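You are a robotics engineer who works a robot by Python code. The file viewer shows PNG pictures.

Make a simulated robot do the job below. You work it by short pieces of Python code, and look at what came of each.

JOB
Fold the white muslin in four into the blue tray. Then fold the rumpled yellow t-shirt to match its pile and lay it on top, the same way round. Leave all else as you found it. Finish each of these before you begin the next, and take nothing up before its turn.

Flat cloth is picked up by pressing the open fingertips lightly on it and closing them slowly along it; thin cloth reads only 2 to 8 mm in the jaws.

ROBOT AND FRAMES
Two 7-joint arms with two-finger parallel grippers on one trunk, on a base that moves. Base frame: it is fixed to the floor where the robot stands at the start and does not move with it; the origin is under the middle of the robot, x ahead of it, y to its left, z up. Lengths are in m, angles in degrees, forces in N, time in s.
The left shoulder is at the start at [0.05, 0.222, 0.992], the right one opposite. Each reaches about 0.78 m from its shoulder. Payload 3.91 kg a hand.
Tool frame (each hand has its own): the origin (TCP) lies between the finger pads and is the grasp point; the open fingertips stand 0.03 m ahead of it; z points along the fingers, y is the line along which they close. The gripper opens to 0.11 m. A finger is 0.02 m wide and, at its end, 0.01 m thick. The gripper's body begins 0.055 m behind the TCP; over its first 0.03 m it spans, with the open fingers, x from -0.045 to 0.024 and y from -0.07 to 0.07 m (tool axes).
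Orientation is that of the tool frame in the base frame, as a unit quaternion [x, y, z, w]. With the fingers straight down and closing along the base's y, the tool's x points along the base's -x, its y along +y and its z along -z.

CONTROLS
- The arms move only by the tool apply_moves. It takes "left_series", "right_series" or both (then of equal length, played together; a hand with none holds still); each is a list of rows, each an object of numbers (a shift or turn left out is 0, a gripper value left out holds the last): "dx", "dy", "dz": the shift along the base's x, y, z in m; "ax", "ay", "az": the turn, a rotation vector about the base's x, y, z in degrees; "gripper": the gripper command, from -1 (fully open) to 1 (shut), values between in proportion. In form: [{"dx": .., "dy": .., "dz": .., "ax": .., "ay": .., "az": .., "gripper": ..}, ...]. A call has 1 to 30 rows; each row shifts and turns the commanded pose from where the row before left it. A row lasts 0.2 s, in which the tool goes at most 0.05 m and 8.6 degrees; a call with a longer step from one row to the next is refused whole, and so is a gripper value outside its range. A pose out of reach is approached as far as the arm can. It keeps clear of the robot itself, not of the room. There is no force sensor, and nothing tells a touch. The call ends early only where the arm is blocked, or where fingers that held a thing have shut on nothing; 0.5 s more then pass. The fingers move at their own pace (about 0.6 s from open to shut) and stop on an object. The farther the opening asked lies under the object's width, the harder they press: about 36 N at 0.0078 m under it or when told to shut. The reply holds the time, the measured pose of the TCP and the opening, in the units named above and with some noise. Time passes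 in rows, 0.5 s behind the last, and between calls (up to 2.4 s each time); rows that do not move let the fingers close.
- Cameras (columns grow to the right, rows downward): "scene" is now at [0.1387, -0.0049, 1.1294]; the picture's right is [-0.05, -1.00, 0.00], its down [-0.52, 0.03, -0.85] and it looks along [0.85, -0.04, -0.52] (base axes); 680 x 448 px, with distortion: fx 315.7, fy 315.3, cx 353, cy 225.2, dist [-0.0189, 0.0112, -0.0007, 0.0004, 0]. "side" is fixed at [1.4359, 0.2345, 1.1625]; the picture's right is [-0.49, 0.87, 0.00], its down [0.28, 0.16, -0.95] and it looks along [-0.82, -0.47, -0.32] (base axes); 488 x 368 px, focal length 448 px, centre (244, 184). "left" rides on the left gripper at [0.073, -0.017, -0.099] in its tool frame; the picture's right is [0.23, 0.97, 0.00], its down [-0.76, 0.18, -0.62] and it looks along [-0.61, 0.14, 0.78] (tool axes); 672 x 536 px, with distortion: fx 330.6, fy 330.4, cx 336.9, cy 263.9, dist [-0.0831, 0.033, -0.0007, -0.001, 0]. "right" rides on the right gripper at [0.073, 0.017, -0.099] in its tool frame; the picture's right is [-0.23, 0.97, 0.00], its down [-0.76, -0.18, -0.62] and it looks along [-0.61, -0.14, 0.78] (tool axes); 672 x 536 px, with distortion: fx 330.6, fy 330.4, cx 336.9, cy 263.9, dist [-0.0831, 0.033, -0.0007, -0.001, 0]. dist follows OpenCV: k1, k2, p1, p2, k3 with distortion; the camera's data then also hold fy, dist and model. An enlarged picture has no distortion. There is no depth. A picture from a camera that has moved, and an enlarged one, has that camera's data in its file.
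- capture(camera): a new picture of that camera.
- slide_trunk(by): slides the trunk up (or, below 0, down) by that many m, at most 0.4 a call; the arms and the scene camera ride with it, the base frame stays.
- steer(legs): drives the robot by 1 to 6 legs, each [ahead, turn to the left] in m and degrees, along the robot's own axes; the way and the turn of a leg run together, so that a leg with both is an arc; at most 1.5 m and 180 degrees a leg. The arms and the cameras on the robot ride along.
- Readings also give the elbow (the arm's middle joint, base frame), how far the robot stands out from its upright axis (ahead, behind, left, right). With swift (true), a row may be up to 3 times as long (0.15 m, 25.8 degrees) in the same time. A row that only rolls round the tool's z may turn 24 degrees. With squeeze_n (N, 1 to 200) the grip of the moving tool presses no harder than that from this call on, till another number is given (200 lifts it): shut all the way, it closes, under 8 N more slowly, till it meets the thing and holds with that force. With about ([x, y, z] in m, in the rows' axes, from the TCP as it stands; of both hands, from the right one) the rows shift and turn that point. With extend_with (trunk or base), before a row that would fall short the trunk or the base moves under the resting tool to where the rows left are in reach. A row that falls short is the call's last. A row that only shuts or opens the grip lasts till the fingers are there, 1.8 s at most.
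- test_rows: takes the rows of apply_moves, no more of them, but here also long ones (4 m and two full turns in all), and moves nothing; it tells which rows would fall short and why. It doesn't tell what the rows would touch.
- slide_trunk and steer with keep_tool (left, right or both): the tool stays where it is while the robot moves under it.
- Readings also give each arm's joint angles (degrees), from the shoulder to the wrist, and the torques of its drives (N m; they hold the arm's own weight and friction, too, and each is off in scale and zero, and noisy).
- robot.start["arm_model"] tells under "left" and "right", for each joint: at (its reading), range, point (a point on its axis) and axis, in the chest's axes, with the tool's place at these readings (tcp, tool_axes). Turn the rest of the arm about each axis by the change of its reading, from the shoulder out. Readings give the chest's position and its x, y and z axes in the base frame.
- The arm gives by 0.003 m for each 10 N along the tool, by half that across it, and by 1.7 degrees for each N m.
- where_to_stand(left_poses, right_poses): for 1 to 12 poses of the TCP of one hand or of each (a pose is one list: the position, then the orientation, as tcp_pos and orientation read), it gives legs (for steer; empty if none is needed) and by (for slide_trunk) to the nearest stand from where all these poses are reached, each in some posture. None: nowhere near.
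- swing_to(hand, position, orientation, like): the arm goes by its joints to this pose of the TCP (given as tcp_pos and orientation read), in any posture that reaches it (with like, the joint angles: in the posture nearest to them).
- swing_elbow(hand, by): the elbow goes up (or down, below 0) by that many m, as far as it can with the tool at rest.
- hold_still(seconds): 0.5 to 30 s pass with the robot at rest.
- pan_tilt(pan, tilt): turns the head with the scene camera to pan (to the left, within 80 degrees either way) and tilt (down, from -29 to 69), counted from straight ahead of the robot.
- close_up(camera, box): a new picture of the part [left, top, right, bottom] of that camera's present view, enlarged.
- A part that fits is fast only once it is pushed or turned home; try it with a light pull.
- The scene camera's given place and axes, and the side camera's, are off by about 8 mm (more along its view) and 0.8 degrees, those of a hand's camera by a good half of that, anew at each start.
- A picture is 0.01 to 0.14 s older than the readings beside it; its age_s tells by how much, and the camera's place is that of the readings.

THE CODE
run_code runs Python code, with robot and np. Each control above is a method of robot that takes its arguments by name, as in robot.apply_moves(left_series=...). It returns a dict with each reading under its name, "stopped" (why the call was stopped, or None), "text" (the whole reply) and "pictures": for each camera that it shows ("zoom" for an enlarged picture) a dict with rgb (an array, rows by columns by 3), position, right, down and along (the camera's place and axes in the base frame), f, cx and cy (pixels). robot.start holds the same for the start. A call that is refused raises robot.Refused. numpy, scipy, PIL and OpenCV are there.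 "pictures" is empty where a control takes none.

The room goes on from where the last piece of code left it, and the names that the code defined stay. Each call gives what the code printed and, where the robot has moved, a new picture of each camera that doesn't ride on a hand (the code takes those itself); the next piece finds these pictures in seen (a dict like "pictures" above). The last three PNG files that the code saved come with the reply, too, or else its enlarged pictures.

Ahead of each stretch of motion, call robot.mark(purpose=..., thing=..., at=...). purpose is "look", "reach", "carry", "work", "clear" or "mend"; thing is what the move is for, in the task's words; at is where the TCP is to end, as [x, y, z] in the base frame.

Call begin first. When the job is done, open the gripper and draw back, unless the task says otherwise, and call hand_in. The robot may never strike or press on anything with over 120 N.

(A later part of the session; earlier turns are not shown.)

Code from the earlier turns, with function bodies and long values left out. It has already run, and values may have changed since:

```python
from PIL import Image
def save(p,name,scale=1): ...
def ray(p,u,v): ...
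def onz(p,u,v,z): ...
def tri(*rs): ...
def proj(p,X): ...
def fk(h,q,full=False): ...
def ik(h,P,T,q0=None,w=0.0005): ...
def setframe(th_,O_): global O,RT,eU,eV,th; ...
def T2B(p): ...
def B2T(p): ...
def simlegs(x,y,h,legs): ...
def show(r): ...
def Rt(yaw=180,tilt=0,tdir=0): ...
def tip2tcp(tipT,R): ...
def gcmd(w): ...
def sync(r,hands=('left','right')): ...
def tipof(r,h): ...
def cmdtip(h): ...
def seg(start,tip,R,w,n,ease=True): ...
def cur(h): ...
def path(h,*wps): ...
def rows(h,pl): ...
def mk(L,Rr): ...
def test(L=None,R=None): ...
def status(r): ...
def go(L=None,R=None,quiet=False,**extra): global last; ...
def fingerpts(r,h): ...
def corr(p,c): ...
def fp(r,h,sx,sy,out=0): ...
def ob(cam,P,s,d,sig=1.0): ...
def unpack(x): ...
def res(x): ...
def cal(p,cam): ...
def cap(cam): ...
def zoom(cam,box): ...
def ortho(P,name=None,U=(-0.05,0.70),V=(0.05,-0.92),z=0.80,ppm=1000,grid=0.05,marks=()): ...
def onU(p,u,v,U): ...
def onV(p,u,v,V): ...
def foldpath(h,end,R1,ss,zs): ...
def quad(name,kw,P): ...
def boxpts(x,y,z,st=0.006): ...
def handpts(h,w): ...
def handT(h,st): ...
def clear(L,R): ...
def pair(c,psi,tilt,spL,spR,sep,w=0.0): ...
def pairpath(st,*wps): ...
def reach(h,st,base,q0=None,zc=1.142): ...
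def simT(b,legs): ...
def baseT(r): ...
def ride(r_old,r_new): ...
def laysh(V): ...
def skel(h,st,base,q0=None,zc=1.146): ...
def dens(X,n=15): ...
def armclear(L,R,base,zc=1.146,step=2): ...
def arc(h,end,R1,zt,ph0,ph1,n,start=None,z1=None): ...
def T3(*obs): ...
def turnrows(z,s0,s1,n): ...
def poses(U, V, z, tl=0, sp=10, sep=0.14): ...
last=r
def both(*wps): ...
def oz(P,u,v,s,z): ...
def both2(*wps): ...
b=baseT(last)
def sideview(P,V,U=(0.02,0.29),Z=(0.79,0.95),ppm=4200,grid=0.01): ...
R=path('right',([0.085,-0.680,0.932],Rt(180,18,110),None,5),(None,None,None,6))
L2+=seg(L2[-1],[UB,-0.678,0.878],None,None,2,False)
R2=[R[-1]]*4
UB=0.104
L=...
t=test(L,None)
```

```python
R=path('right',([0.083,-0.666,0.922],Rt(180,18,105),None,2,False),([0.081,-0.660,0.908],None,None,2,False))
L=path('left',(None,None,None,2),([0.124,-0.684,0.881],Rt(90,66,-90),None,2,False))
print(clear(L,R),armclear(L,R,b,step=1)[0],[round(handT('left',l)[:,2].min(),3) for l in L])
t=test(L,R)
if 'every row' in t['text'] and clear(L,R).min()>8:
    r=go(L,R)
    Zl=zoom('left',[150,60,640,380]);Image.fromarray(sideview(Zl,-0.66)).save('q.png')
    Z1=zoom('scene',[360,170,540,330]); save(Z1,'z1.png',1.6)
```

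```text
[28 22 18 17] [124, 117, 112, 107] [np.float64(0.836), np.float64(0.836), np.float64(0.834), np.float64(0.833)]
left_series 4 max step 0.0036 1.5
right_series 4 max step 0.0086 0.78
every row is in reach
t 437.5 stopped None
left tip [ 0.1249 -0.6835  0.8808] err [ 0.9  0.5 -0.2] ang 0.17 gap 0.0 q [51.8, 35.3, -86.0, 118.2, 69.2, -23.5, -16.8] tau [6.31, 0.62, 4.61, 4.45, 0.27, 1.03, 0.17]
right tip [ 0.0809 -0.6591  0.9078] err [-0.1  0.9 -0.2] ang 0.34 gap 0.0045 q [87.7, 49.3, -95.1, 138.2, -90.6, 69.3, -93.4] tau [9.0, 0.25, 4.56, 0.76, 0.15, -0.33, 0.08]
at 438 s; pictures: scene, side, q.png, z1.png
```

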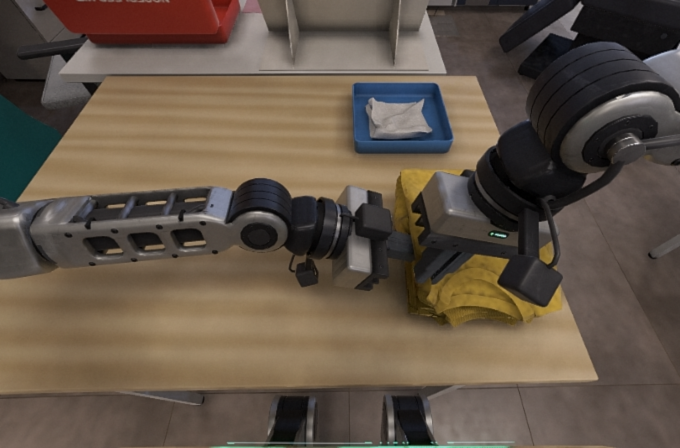

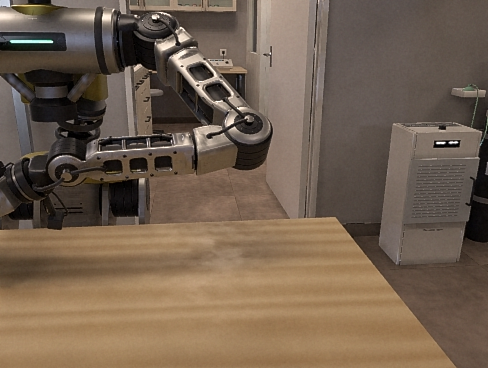

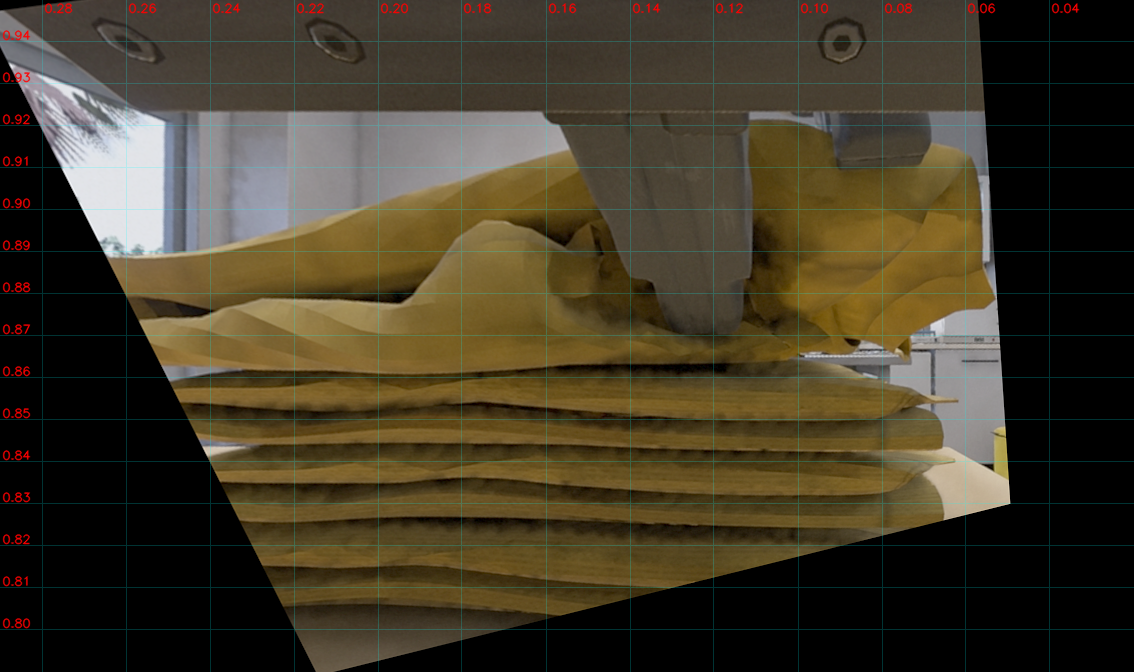

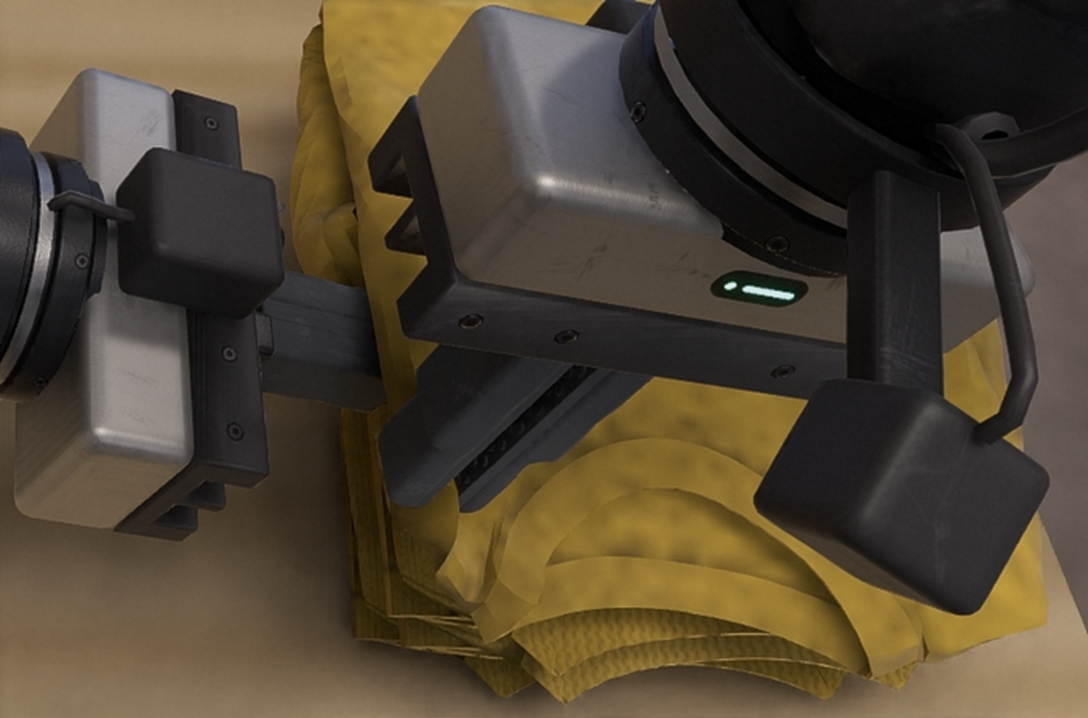

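```python
L=path('left',([0.126,-0.660,0.888],None,None,2,False),([0.135,-0.615,0.890],Rt(90,64,-90),None,2,False),([0.15,-0.585,0.885],Rt(90,62,-90),None,2,False),(None,None,None,2))
R=path('right',(None,None,None,2),([0.080,-0.661,0.895],Rt(180,15,100),None,2,False),([0.079,-0.663,0.874],Rt(180,11,95),None,4,False))
print(clear(L,R),armclear(L,R,b,step=1)[0],[round(handT('left',l)[:,2].min(),3) for l in L])
t=test(L,R)
if 'every row' in t['text'] and clear(L,R).min()>8:
    r=go(L,R)
    Zl=zoom('left',[120,60,560,380]);Image.fromarray(sideview(Zl,-0.655)).save('q.png')
    Z1=zoom('scene',[360,150,580,340]); save(Z1,'z1.png',1.6)
    Pr=cap('right'); save(Pr,'r0.png',1.3)
```

```text
[18 21 31 46 62 79 80 79] [114, 122, 137, 154, 168, 183, 181, 180] [np.float64(0.837), np.float64(0.84), np.float64(0.844), np.float64(0.847), np.float64(0.848), np.float64(0.848), np.float64(0.848), np.float64(0.848)]
left_series 8 max step 0.0228 1.0
right_series 8 max step 0.0064 1.66
every row is in reach
t 439.8 stopped None
left tip [ 0.1505 -0.5844  0.8848] err [ 0.5  0.6 -0.2] ang 0.1 gap 0.0 q [56.5, 53.0, -85.3, 121.3, 101.5, -26.7, -46.4] tau [6.31, 1.53, 4.46, 3.79, 0.48, 0.83, 0.17]
right tip [ 0.0794 -0.6618  0.8739] err [ 0.4  1.2 -0.1] ang 0.2 gap 0.0045 q [85.7, 43.5, -100.0, 138.7, -101.7, 72.9, -85.2] tau [8.42, 0.36, 3.89, 0.83, -0.05, -0.26, 0.05]
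at 441 s; pictures: scene, side, q.png, z1.png, r0.png
```

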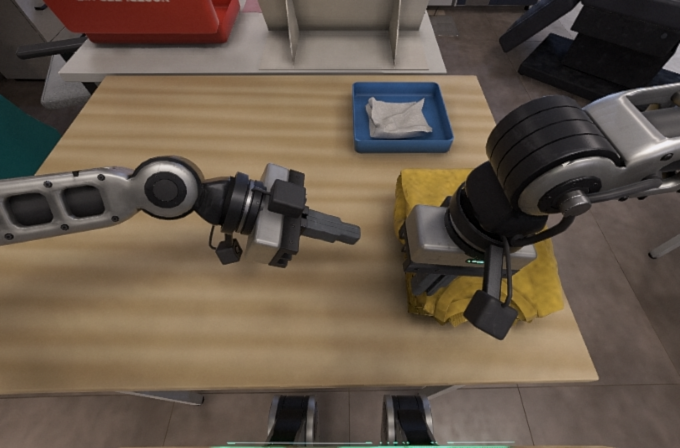

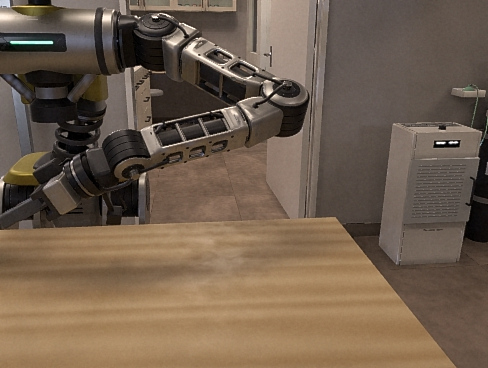

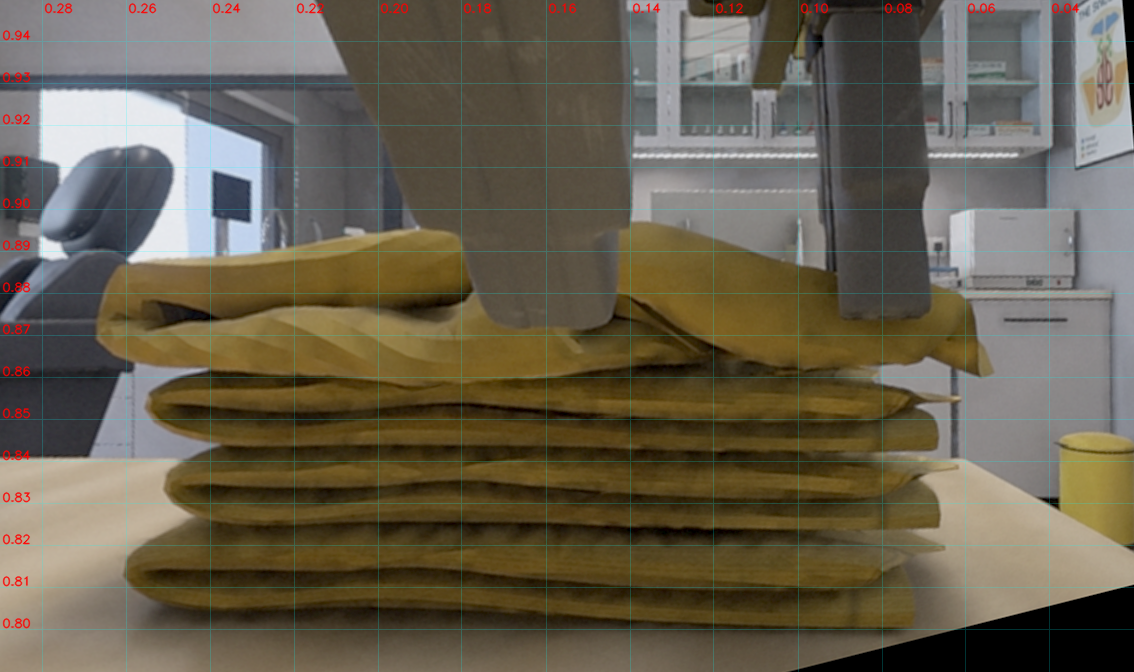

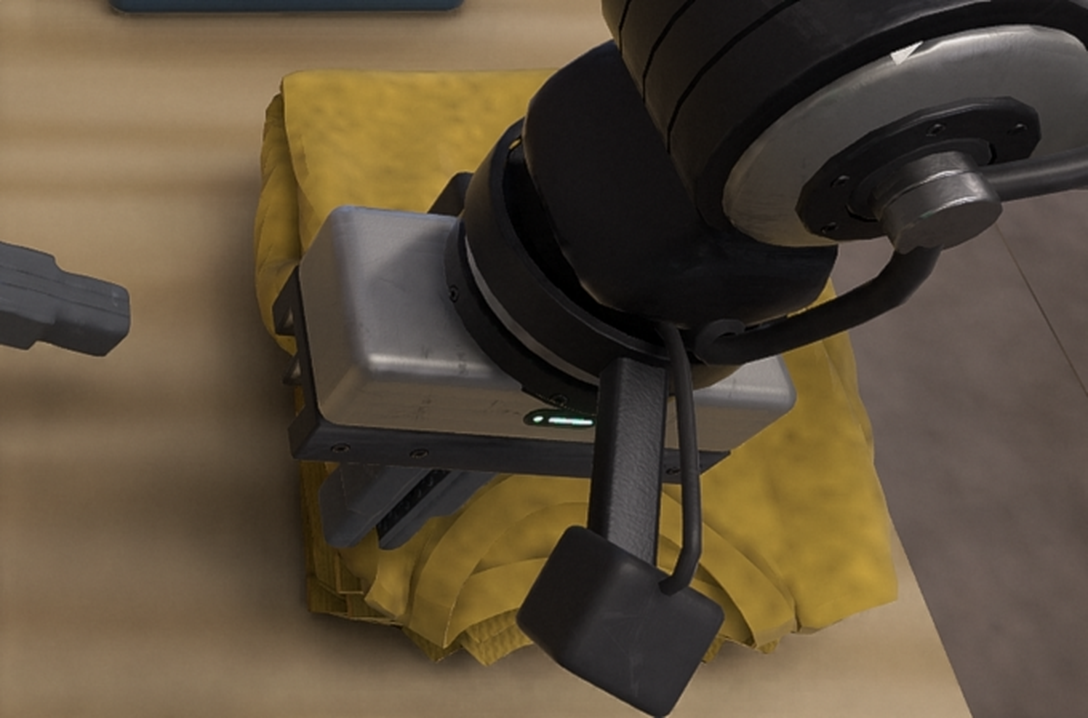

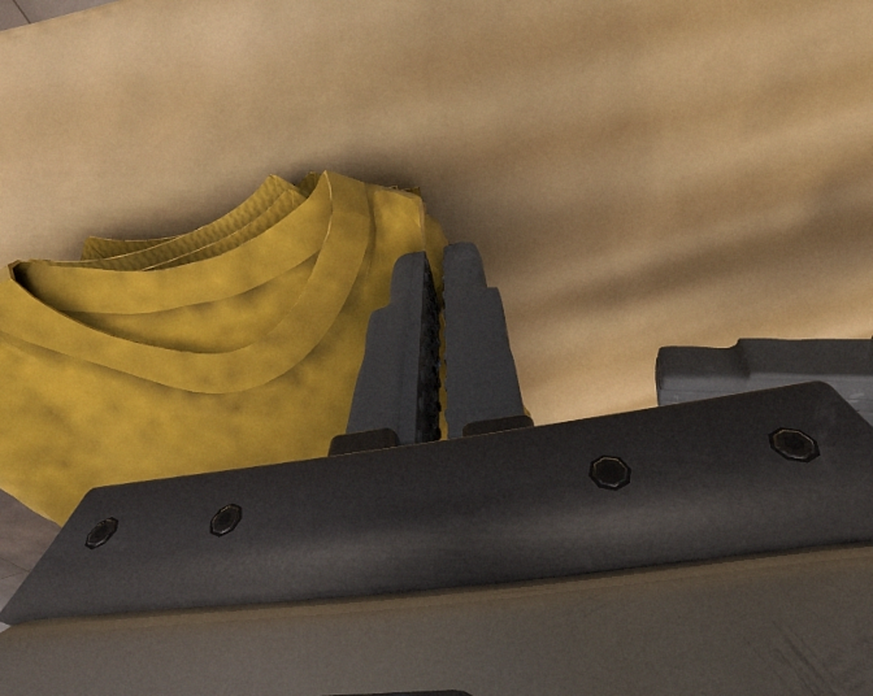

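```python
robot.mark(purpose="clear",thing="yellow t-shirt on its pile",at=[float(x) for x in tip2tcp(np.array([0.20,-0.92,1.0]),Rt(150,0,0))])
R=path('right',([0.079,-0.666,0.873],None,None,1,False),([0.079,-0.658,0.874],None,0.028,3,False),([0.082,-0.660,0.915],None,0.034,2,False),([0.20,-0.92,1.0],Rt(150,0,0),0.08,9))
print(clear(None,R))
t=test(None,R)
if 'every row' in t['text']:
    r=go(None,R)
    Zl=zoom('left',[120,60,560,380]);Image.fromarray(sideview(Zl,-0.655)).save('q.png')
    Z1=zoom('scene',[360,140,620,350]); save(Z1,'z1.png',1.6)
    ortho(Z1,'o0.png',U=(0.0,0.31),V=(-0.60,-0.89),ppm=2600,grid=0.02,z=0.876)
```

```text
[ 82  76  71  66  65  69  78  96 124 156 191 226 259 286 306]
right_series 15 max step 0.0417 4.54
every row is in reach
t 444.2 stopped None
left tip [ 0.1503 -0.5846  0.885 ] err [ 0.3  0.4 -0. ] ang 0.15 gap 0.0 q [56.0, 52.8, -85.4, 120.8, 101.6, -26.5, -47.2] tau [5.6, 1.99, 4.43, 3.21, 0.58, 0.73, 0.14]
right tip [ 0.2001 -0.9195  0.9997] err [ 0.1  0.5 -0.3] ang 0.2 gap 0.0803 q [99.4, 73.1, -87.3, 110.8, -83.2, 99.8, -112.8] tau [8.81, -1.69, 5.36, -0.38, -0.11, -0.09, 0.16]
at 444 s; pictures: scene, side, q.png, z1.png, o0.png
```

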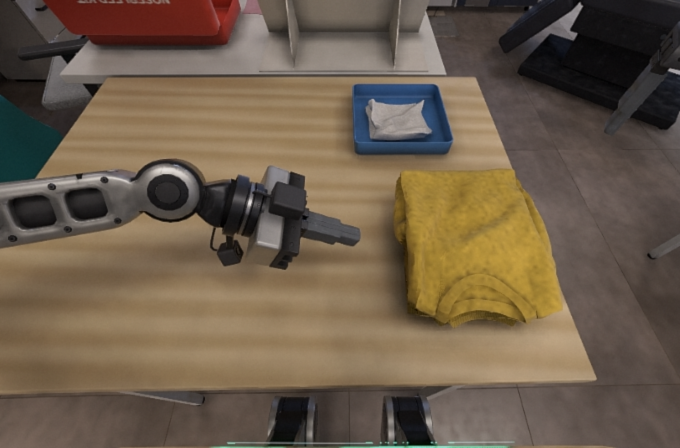

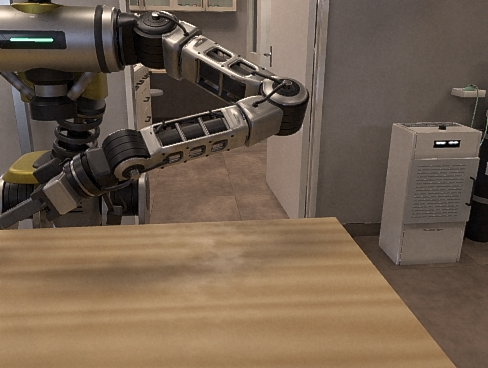

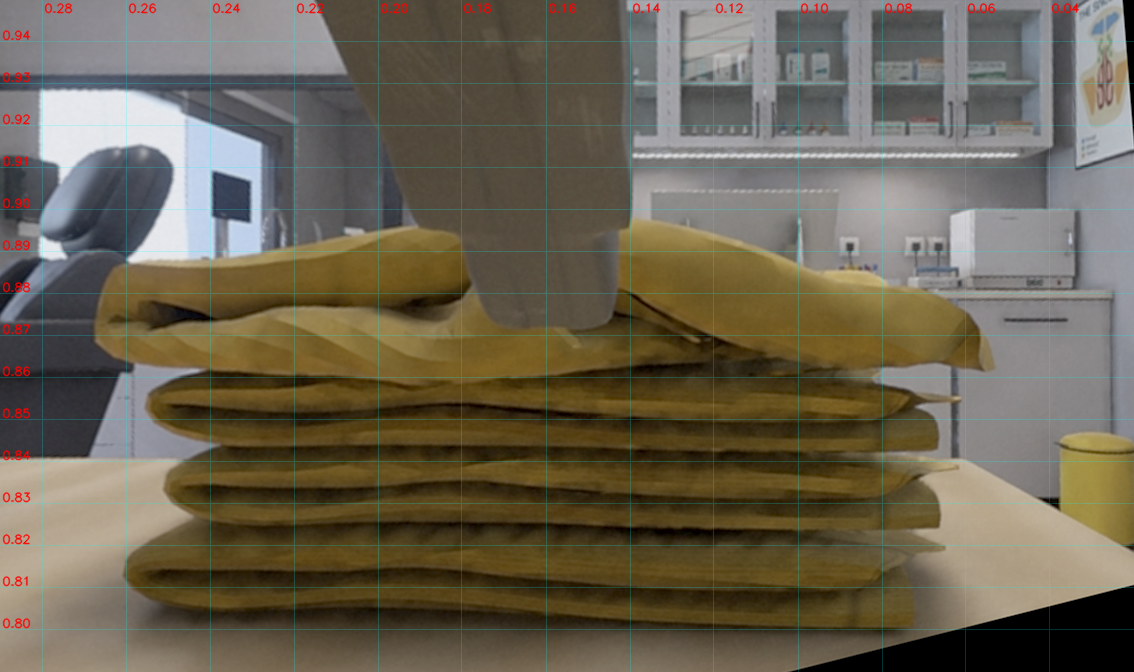

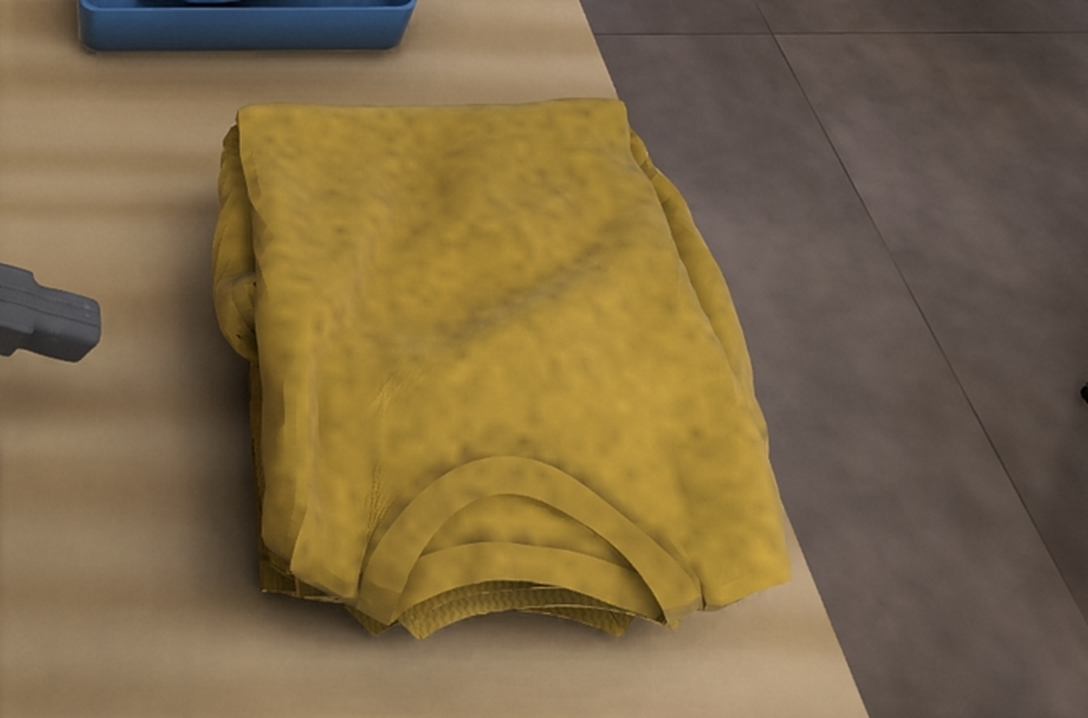

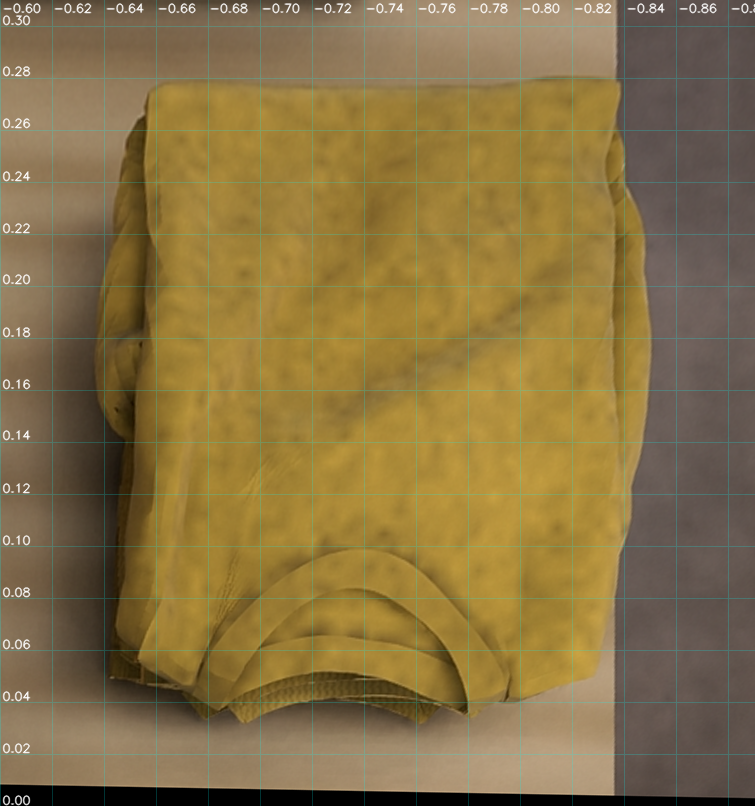

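```python
robot.mark(purpose="work",thing="yellow t-shirt, square up its sides",at=[float(x) for x in tip2tcp(np.array([0.18,-0.835,0.872]),Rt(90,55,90))])
L=path('left',([0.182,-0.610,0.862],Rt(90,60,-90),0.034,13))
R=path('right',([0.185,-0.915,0.93],Rt(115,30,90),0.05,7,False),([0.178,-0.892,0.868],Rt(90,55,90),0.034,6,False))
print(clear(L,R),[round(handT('right',x)[:,2].min(),3) for x in R][-3:],[round(handT('left',x)[:,2].min(),3) for x in L][-1])
t=test(L,R)
mx=max(np.linalg.norm([x['ax'],x['ay'],x['az']]) for x in mk(L,R)['right_series'])
q,e,a=reach('right',(np.array([0.178,-0.83,0.875]),Rt(90,55,90),0.03),b,zc=last['chest position'][2]);print(q.round(),e)
if 'every row' in t['text'] and mx<8.6:
    r=go(L,R)
    Pr=cap('right'); save(Pr,'r0.png',1.5)
    Zl=zoom('left',[150,90,600,380]);Image.fromarray(sideview(Zl,-0.645)).save('q.png')
    Z1=zoom('scene',[360,140,620,350]); save(Z1,'z1.png',1.6)
```

```text
[305 304 303 302 300 299 298 292 287 283 278 275 271] [np.float64(0.879), np.float64(0.869), np.float64(0.86)] 0.83
left_series 13 max step 0.0046 0.2
right_series 13 max step 0.0124 6.54
every row is in reach
[  73.   79.  -99.   99.  -35.   60. -101.] 6.29482105856476e-09
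t 447.3 stopped None
left tip [ 0.1826 -0.6097  0.8624] err [0.6 0.3 0.4] ang 0.35 gap 0.0349 q [58.0, 44.6, -85.7, 112.1, 100.0, -29.1, -45.0] tau [7.02, 1.81, 4.84, 3.19, 0.51, 0.72, 0.12]
right tip [ 0.1779 -0.8912  0.8678] err [-0.1  0.8 -0.2] ang 0.25 gap 0.0342 q [70.4, 81.4, -96.2, 89.4, -32.8, 69.6, -107.7] tau [7.44, 3.0, 5.36, 0.31, 0.62, 0.11, 0.1]
at 447 s; pictures: scene, side, r0.png, q.png, z1.png
```

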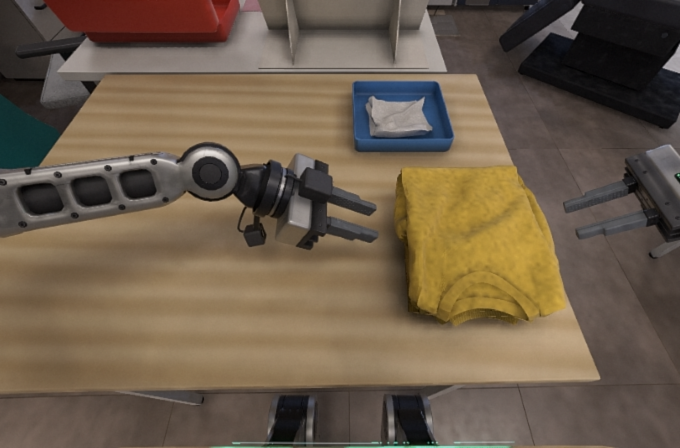

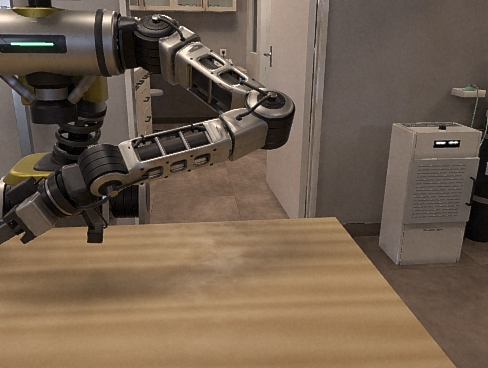

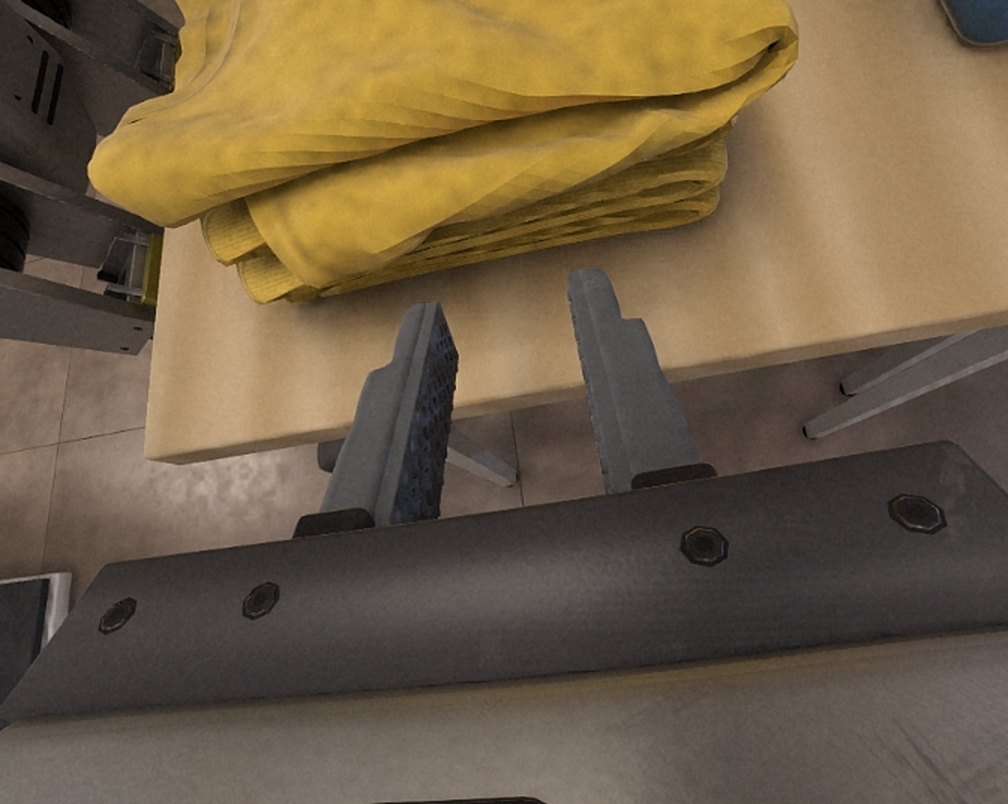

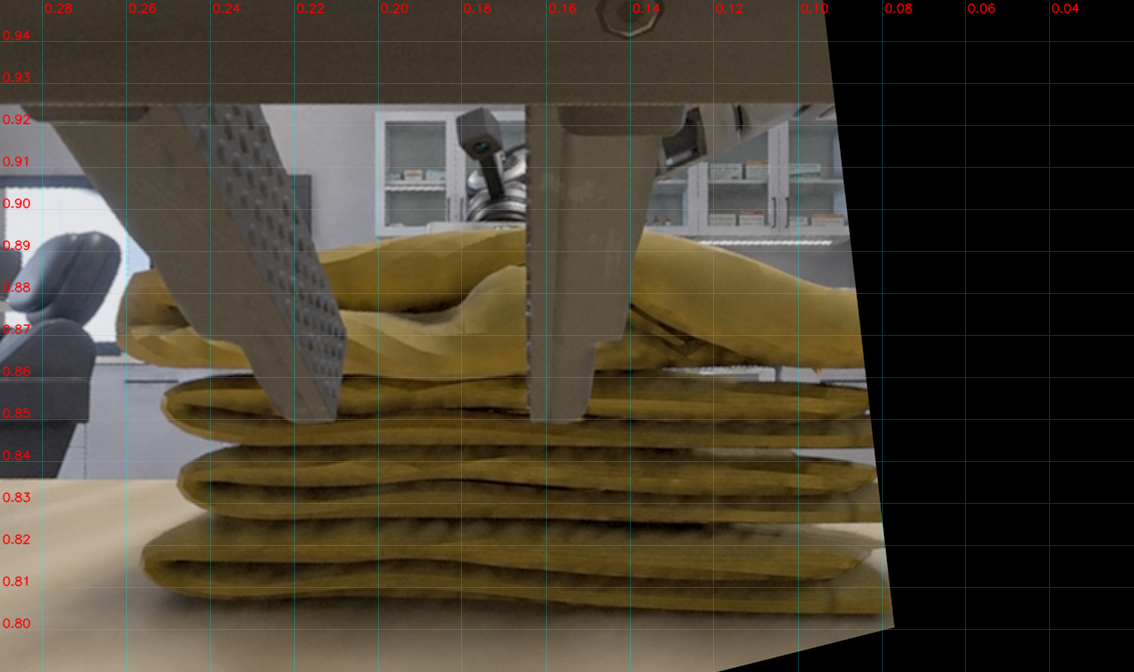

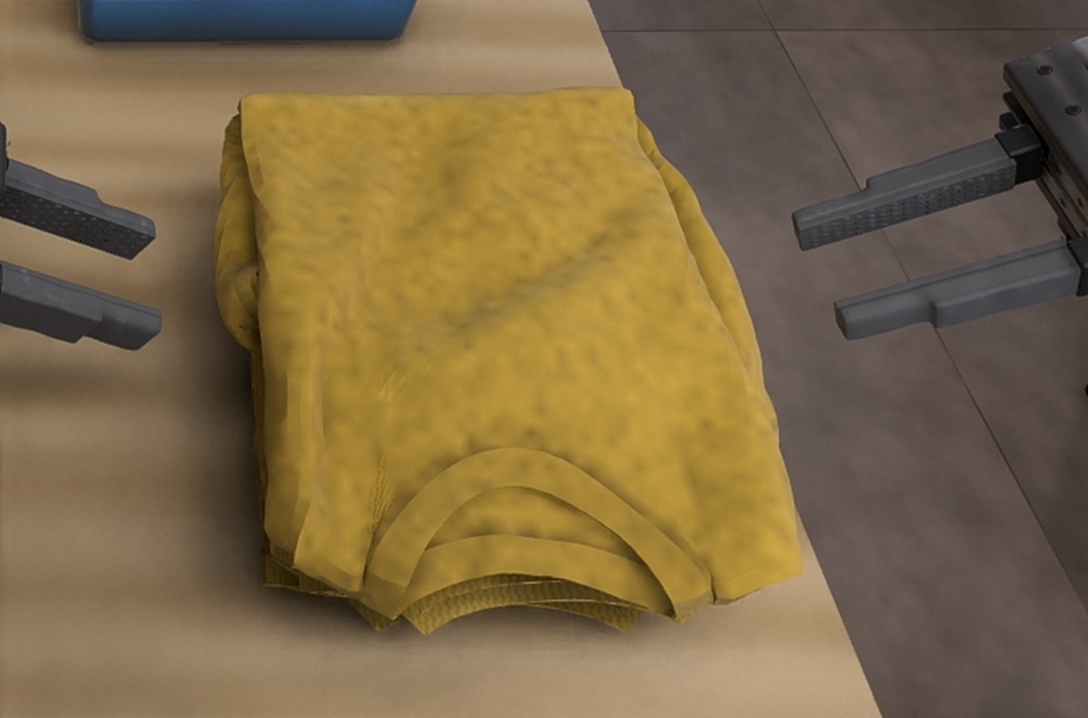

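```python
print(B2T(Pr['position']))
ims=[]
for z in (0.85,0.865):
    kw=dict(U=(0.04,0.29),V=(-0.79,-0.90),ppm=2600,grid=0.02,z=z)
    ims+= [ortho(Z1,None,**kw),ortho(Pr,None,**kw)]
Image.fromarray(np.hstack(ims)).save('q.png')
Zr=zoom('right',[50,20,540,220]); save(Zr,'r0.png',1.7)
```

```text
[ 0.1926 -0.9523  0.9939]
at 447 s; pictures: q.png, r0.png
```

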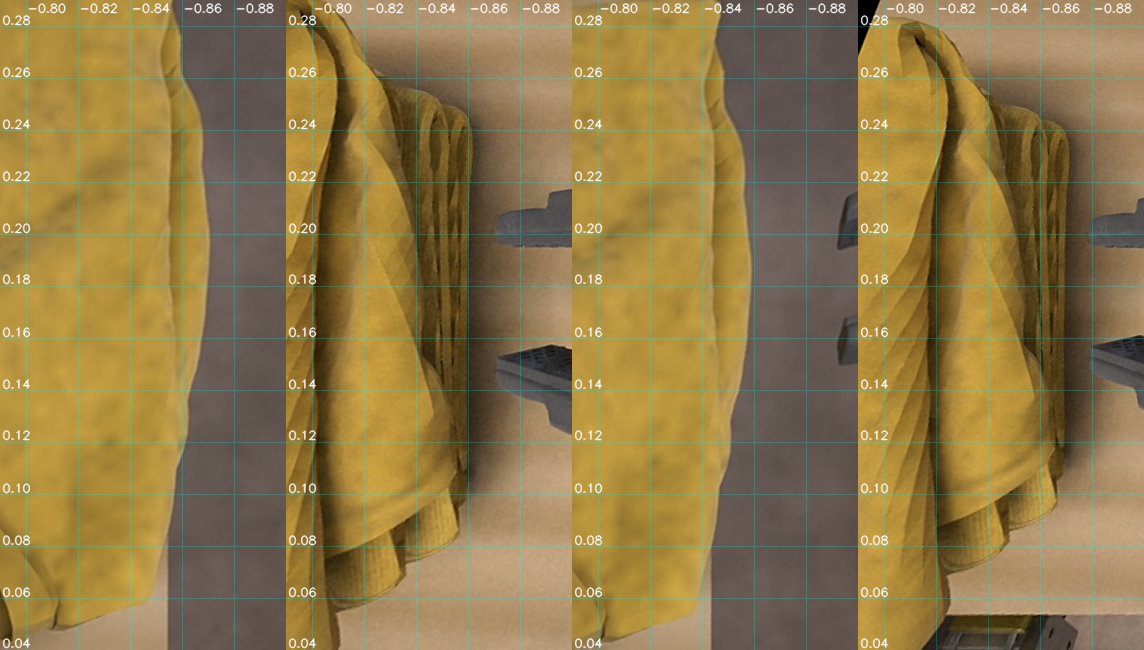

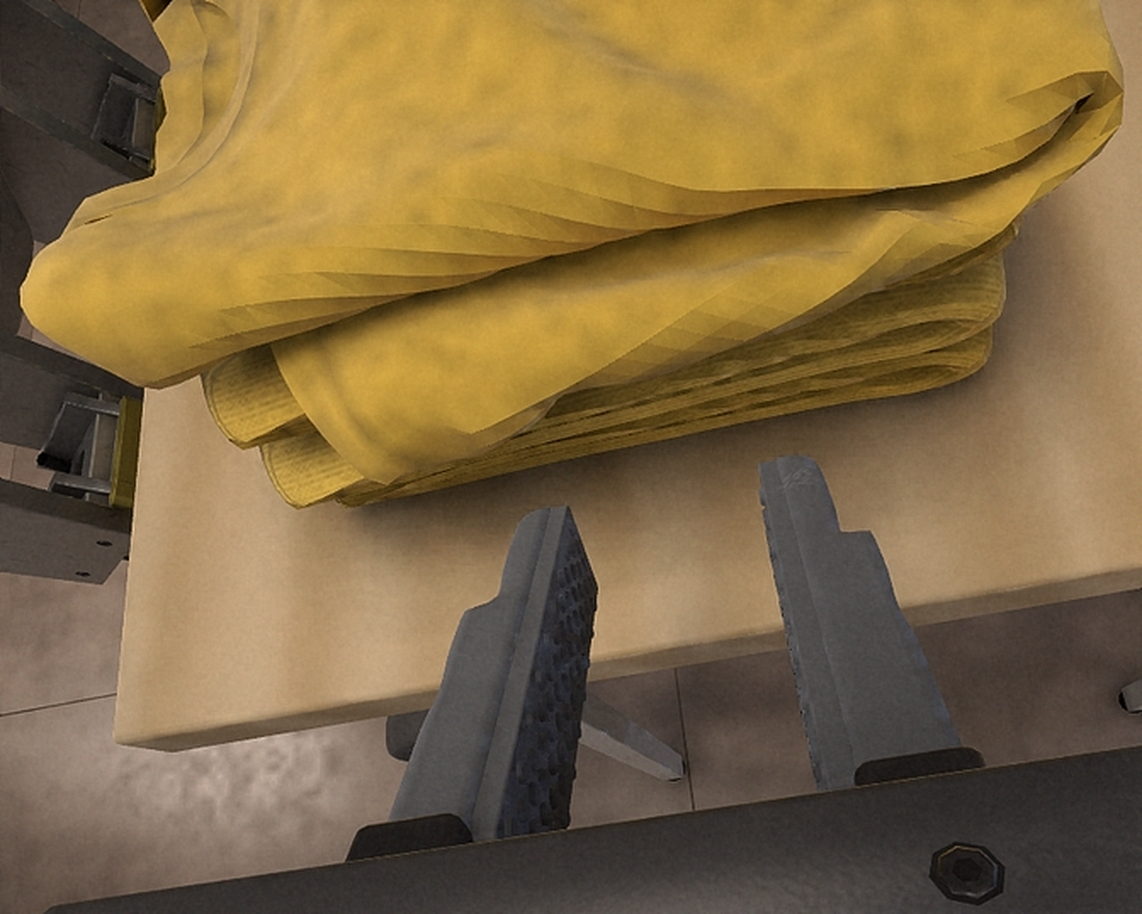

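```python
RRh=Rt(90,66,90);RLh=Rt(90,62,-90)
L=path('left',([0.184,-0.622,0.857],RLh,0.030,3,False),([0.184,-0.636,0.860],None,None,2,False),([0.184,-0.650,0.868],None,None,2,False),([0.184,-0.664,0.872],None,None,2,False))
R=path('right',([0.165,-0.880,0.838],RRh,0.042,3,False),([0.165,-0.858,0.842],None,None,2,False),([0.165,-0.848,0.866],None,None,2,False),([0.165,-0.826,0.872],None,None,2,False))
print(clear(L,R),[round(handT('right',x)[:,2].min(),3) for x in R],[round(handT('left',x)[:,2].min(),3) for x in L])
t=test(L,R)
if 'every row' in t['text']:
    r=go(L,R)
    Pr=cap('right'); save(Pr,'r0.png',1.3)
    Zl=zoom('left',[100,90,640,380]);Image.fromarray(sideview(Zl,-0.655)).save('q.png')
    Z1=zoom('scene',[360,140,620,350]); save(Z1,'z1.png',1.6)
```

```text
[264 257 250 232 214 201 189 171 153] [np.float64(0.849), np.float64(0.839), np.float64(0.829), np.float64(0.831), np.float64(0.833), np.float64(0.845), np.float64(0.857), np.float64(0.86), np.float64(0.863)] [np.float64(0.827), np.float64(0.823), np.float64(0.82), np.float64(0.821), np.float64(0.823), np.float64(0.827), np.float64(0.831), np.float64(0.833), np.float64(0.835)]
left_series 9 max step 0.0081 0.67
right_series 9 max step 0.013 3.67
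every row is in reach
t 449.8 stopped None
left tip [ 0.1848 -0.6637  0.872 ] err [0.8 0.3 0. ] ang 0.29 gap 0.0282 q [61.1, 35.5, -88.6, 108.6, 94.5, -25.2, -36.3] tau [7.57, -0.15, 5.34, 3.12, 0.43, 0.9, 0.18]
right tip [ 0.1648 -0.825   0.8717] err [-0.2  1.  -0.3] ang 0.27 gap 0.0422 q [68.5, 79.4, -100.5, 96.3, -21.3, 62.9, -113.7] tau [6.79, 3.43, 5.21, 1.11, 0.79, 0.39, 0.1]
at 450 s; pictures: scene, side, r0.png, q.png, z1.png
```

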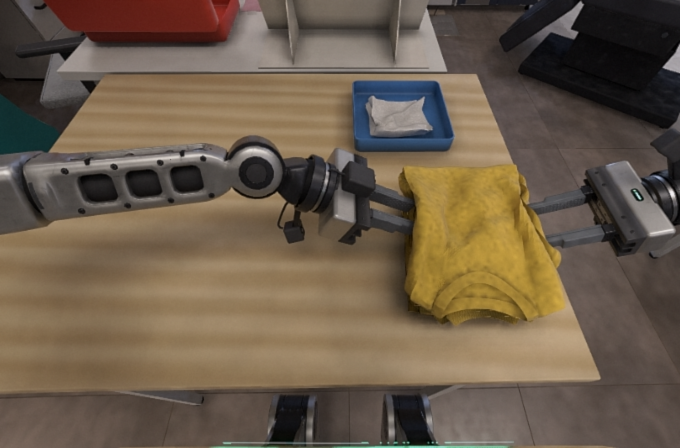

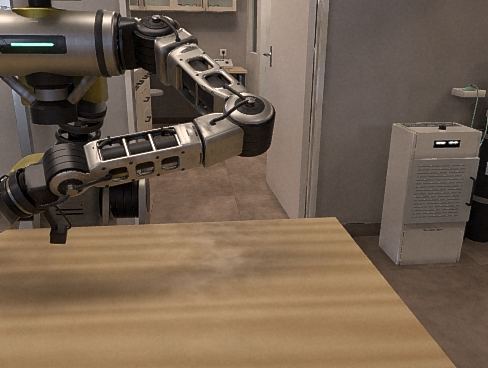

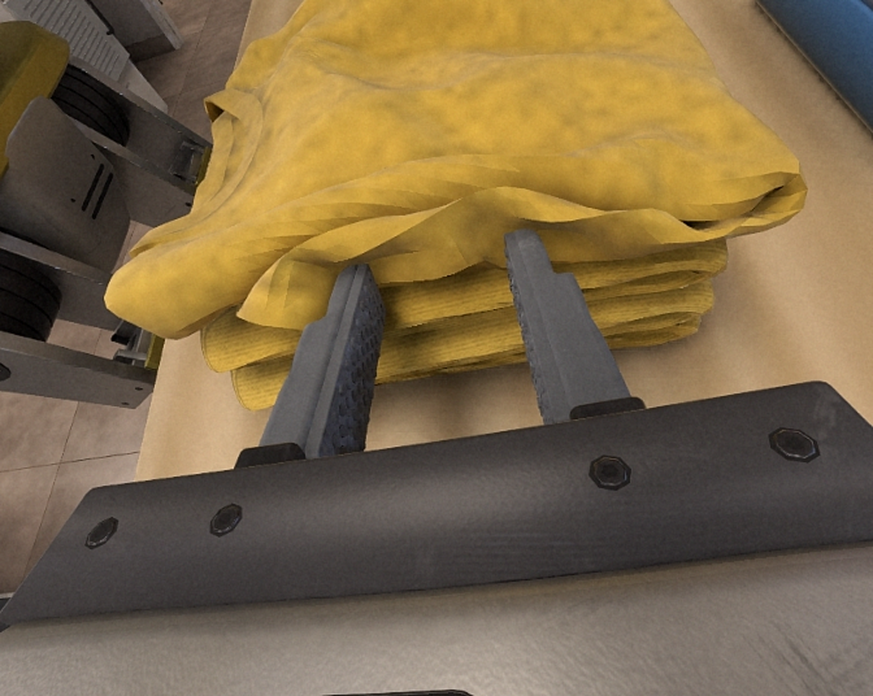

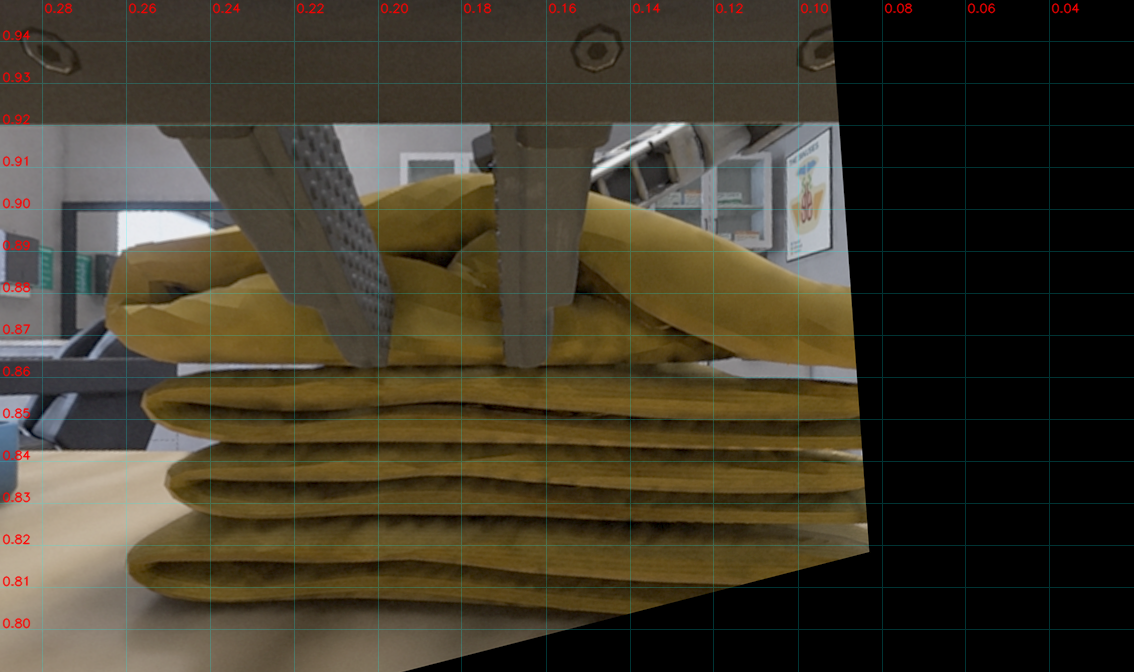

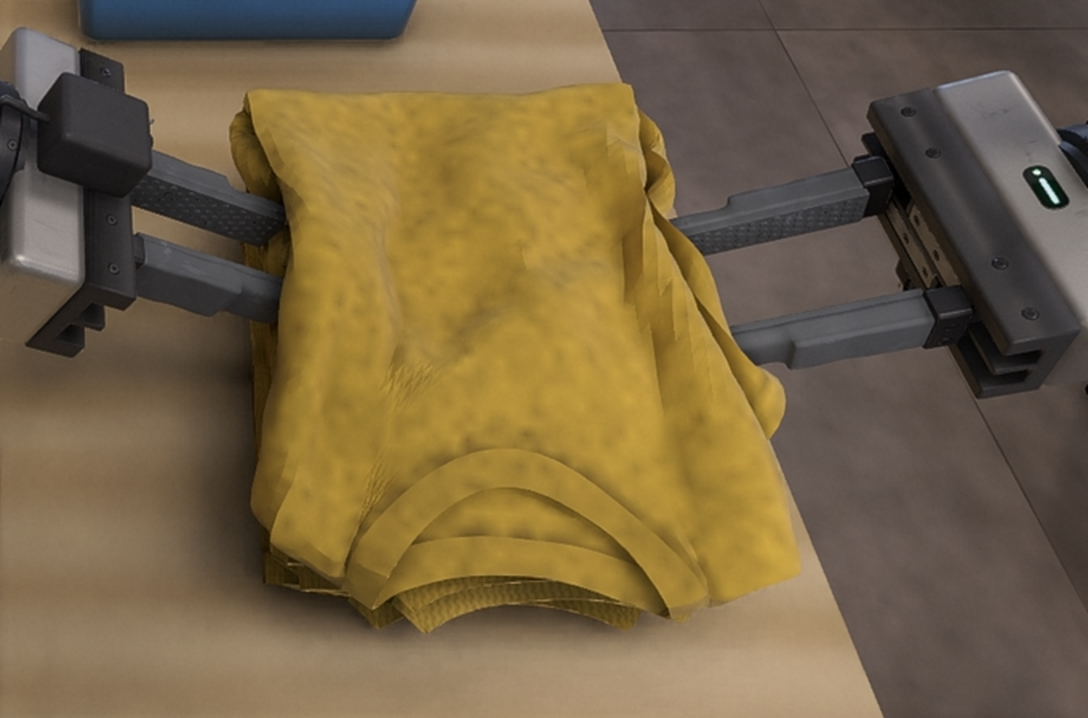

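```python
L=path('left',([0.184,-0.618,0.874],None,None,4))
R=path('right',([0.165,-0.878,0.876],None,None,4))
t=test(L,R)
if 'every row' in t['text']:
    r=go(L,R)
    Pr=cap('right'); save(Pr,'r0.png',1.3)
    Zl=zoom('left',[100,90,640,380]);Image.fromarray(sideview(Zl,-0.65)).save('q.png')
    Z1=zoom('scene',[360,140,620,350])
    ortho(Z1,'o0.png',U=(0.0,0.31),V=(-0.60,-0.89),ppm=2600,grid=0.02,z=0.876)
```

```text
left_series 4 max step 0.0139 0.0
right_series 4 max step 0.0157 0.0
every row is in reach
t 451.2 stopped None
left tip [ 0.1845 -0.6177  0.875 ] err [0.5 0.3 1. ] ang 0.37 gap 0.031 q [58.1, 44.1, -84.8, 112.4, 101.5, -27.9, -45.4] tau [6.43, 0.98, 5.18, 2.9, 0.72, 0.69, 0.03]
right tip [ 0.1645 -0.8776  0.8755] err [-0.5  0.4 -0.5] ang 0.32 gap 0.0422 q [67.7, 81.1, -99.0, 87.7, -20.4, 72.7, -116.8] tau [6.6, 3.06, 5.17, 0.22, 0.77, 0.46, 0.06]
at 451 s; pictures: scene, side, r0.png, q.png, o0.png
```

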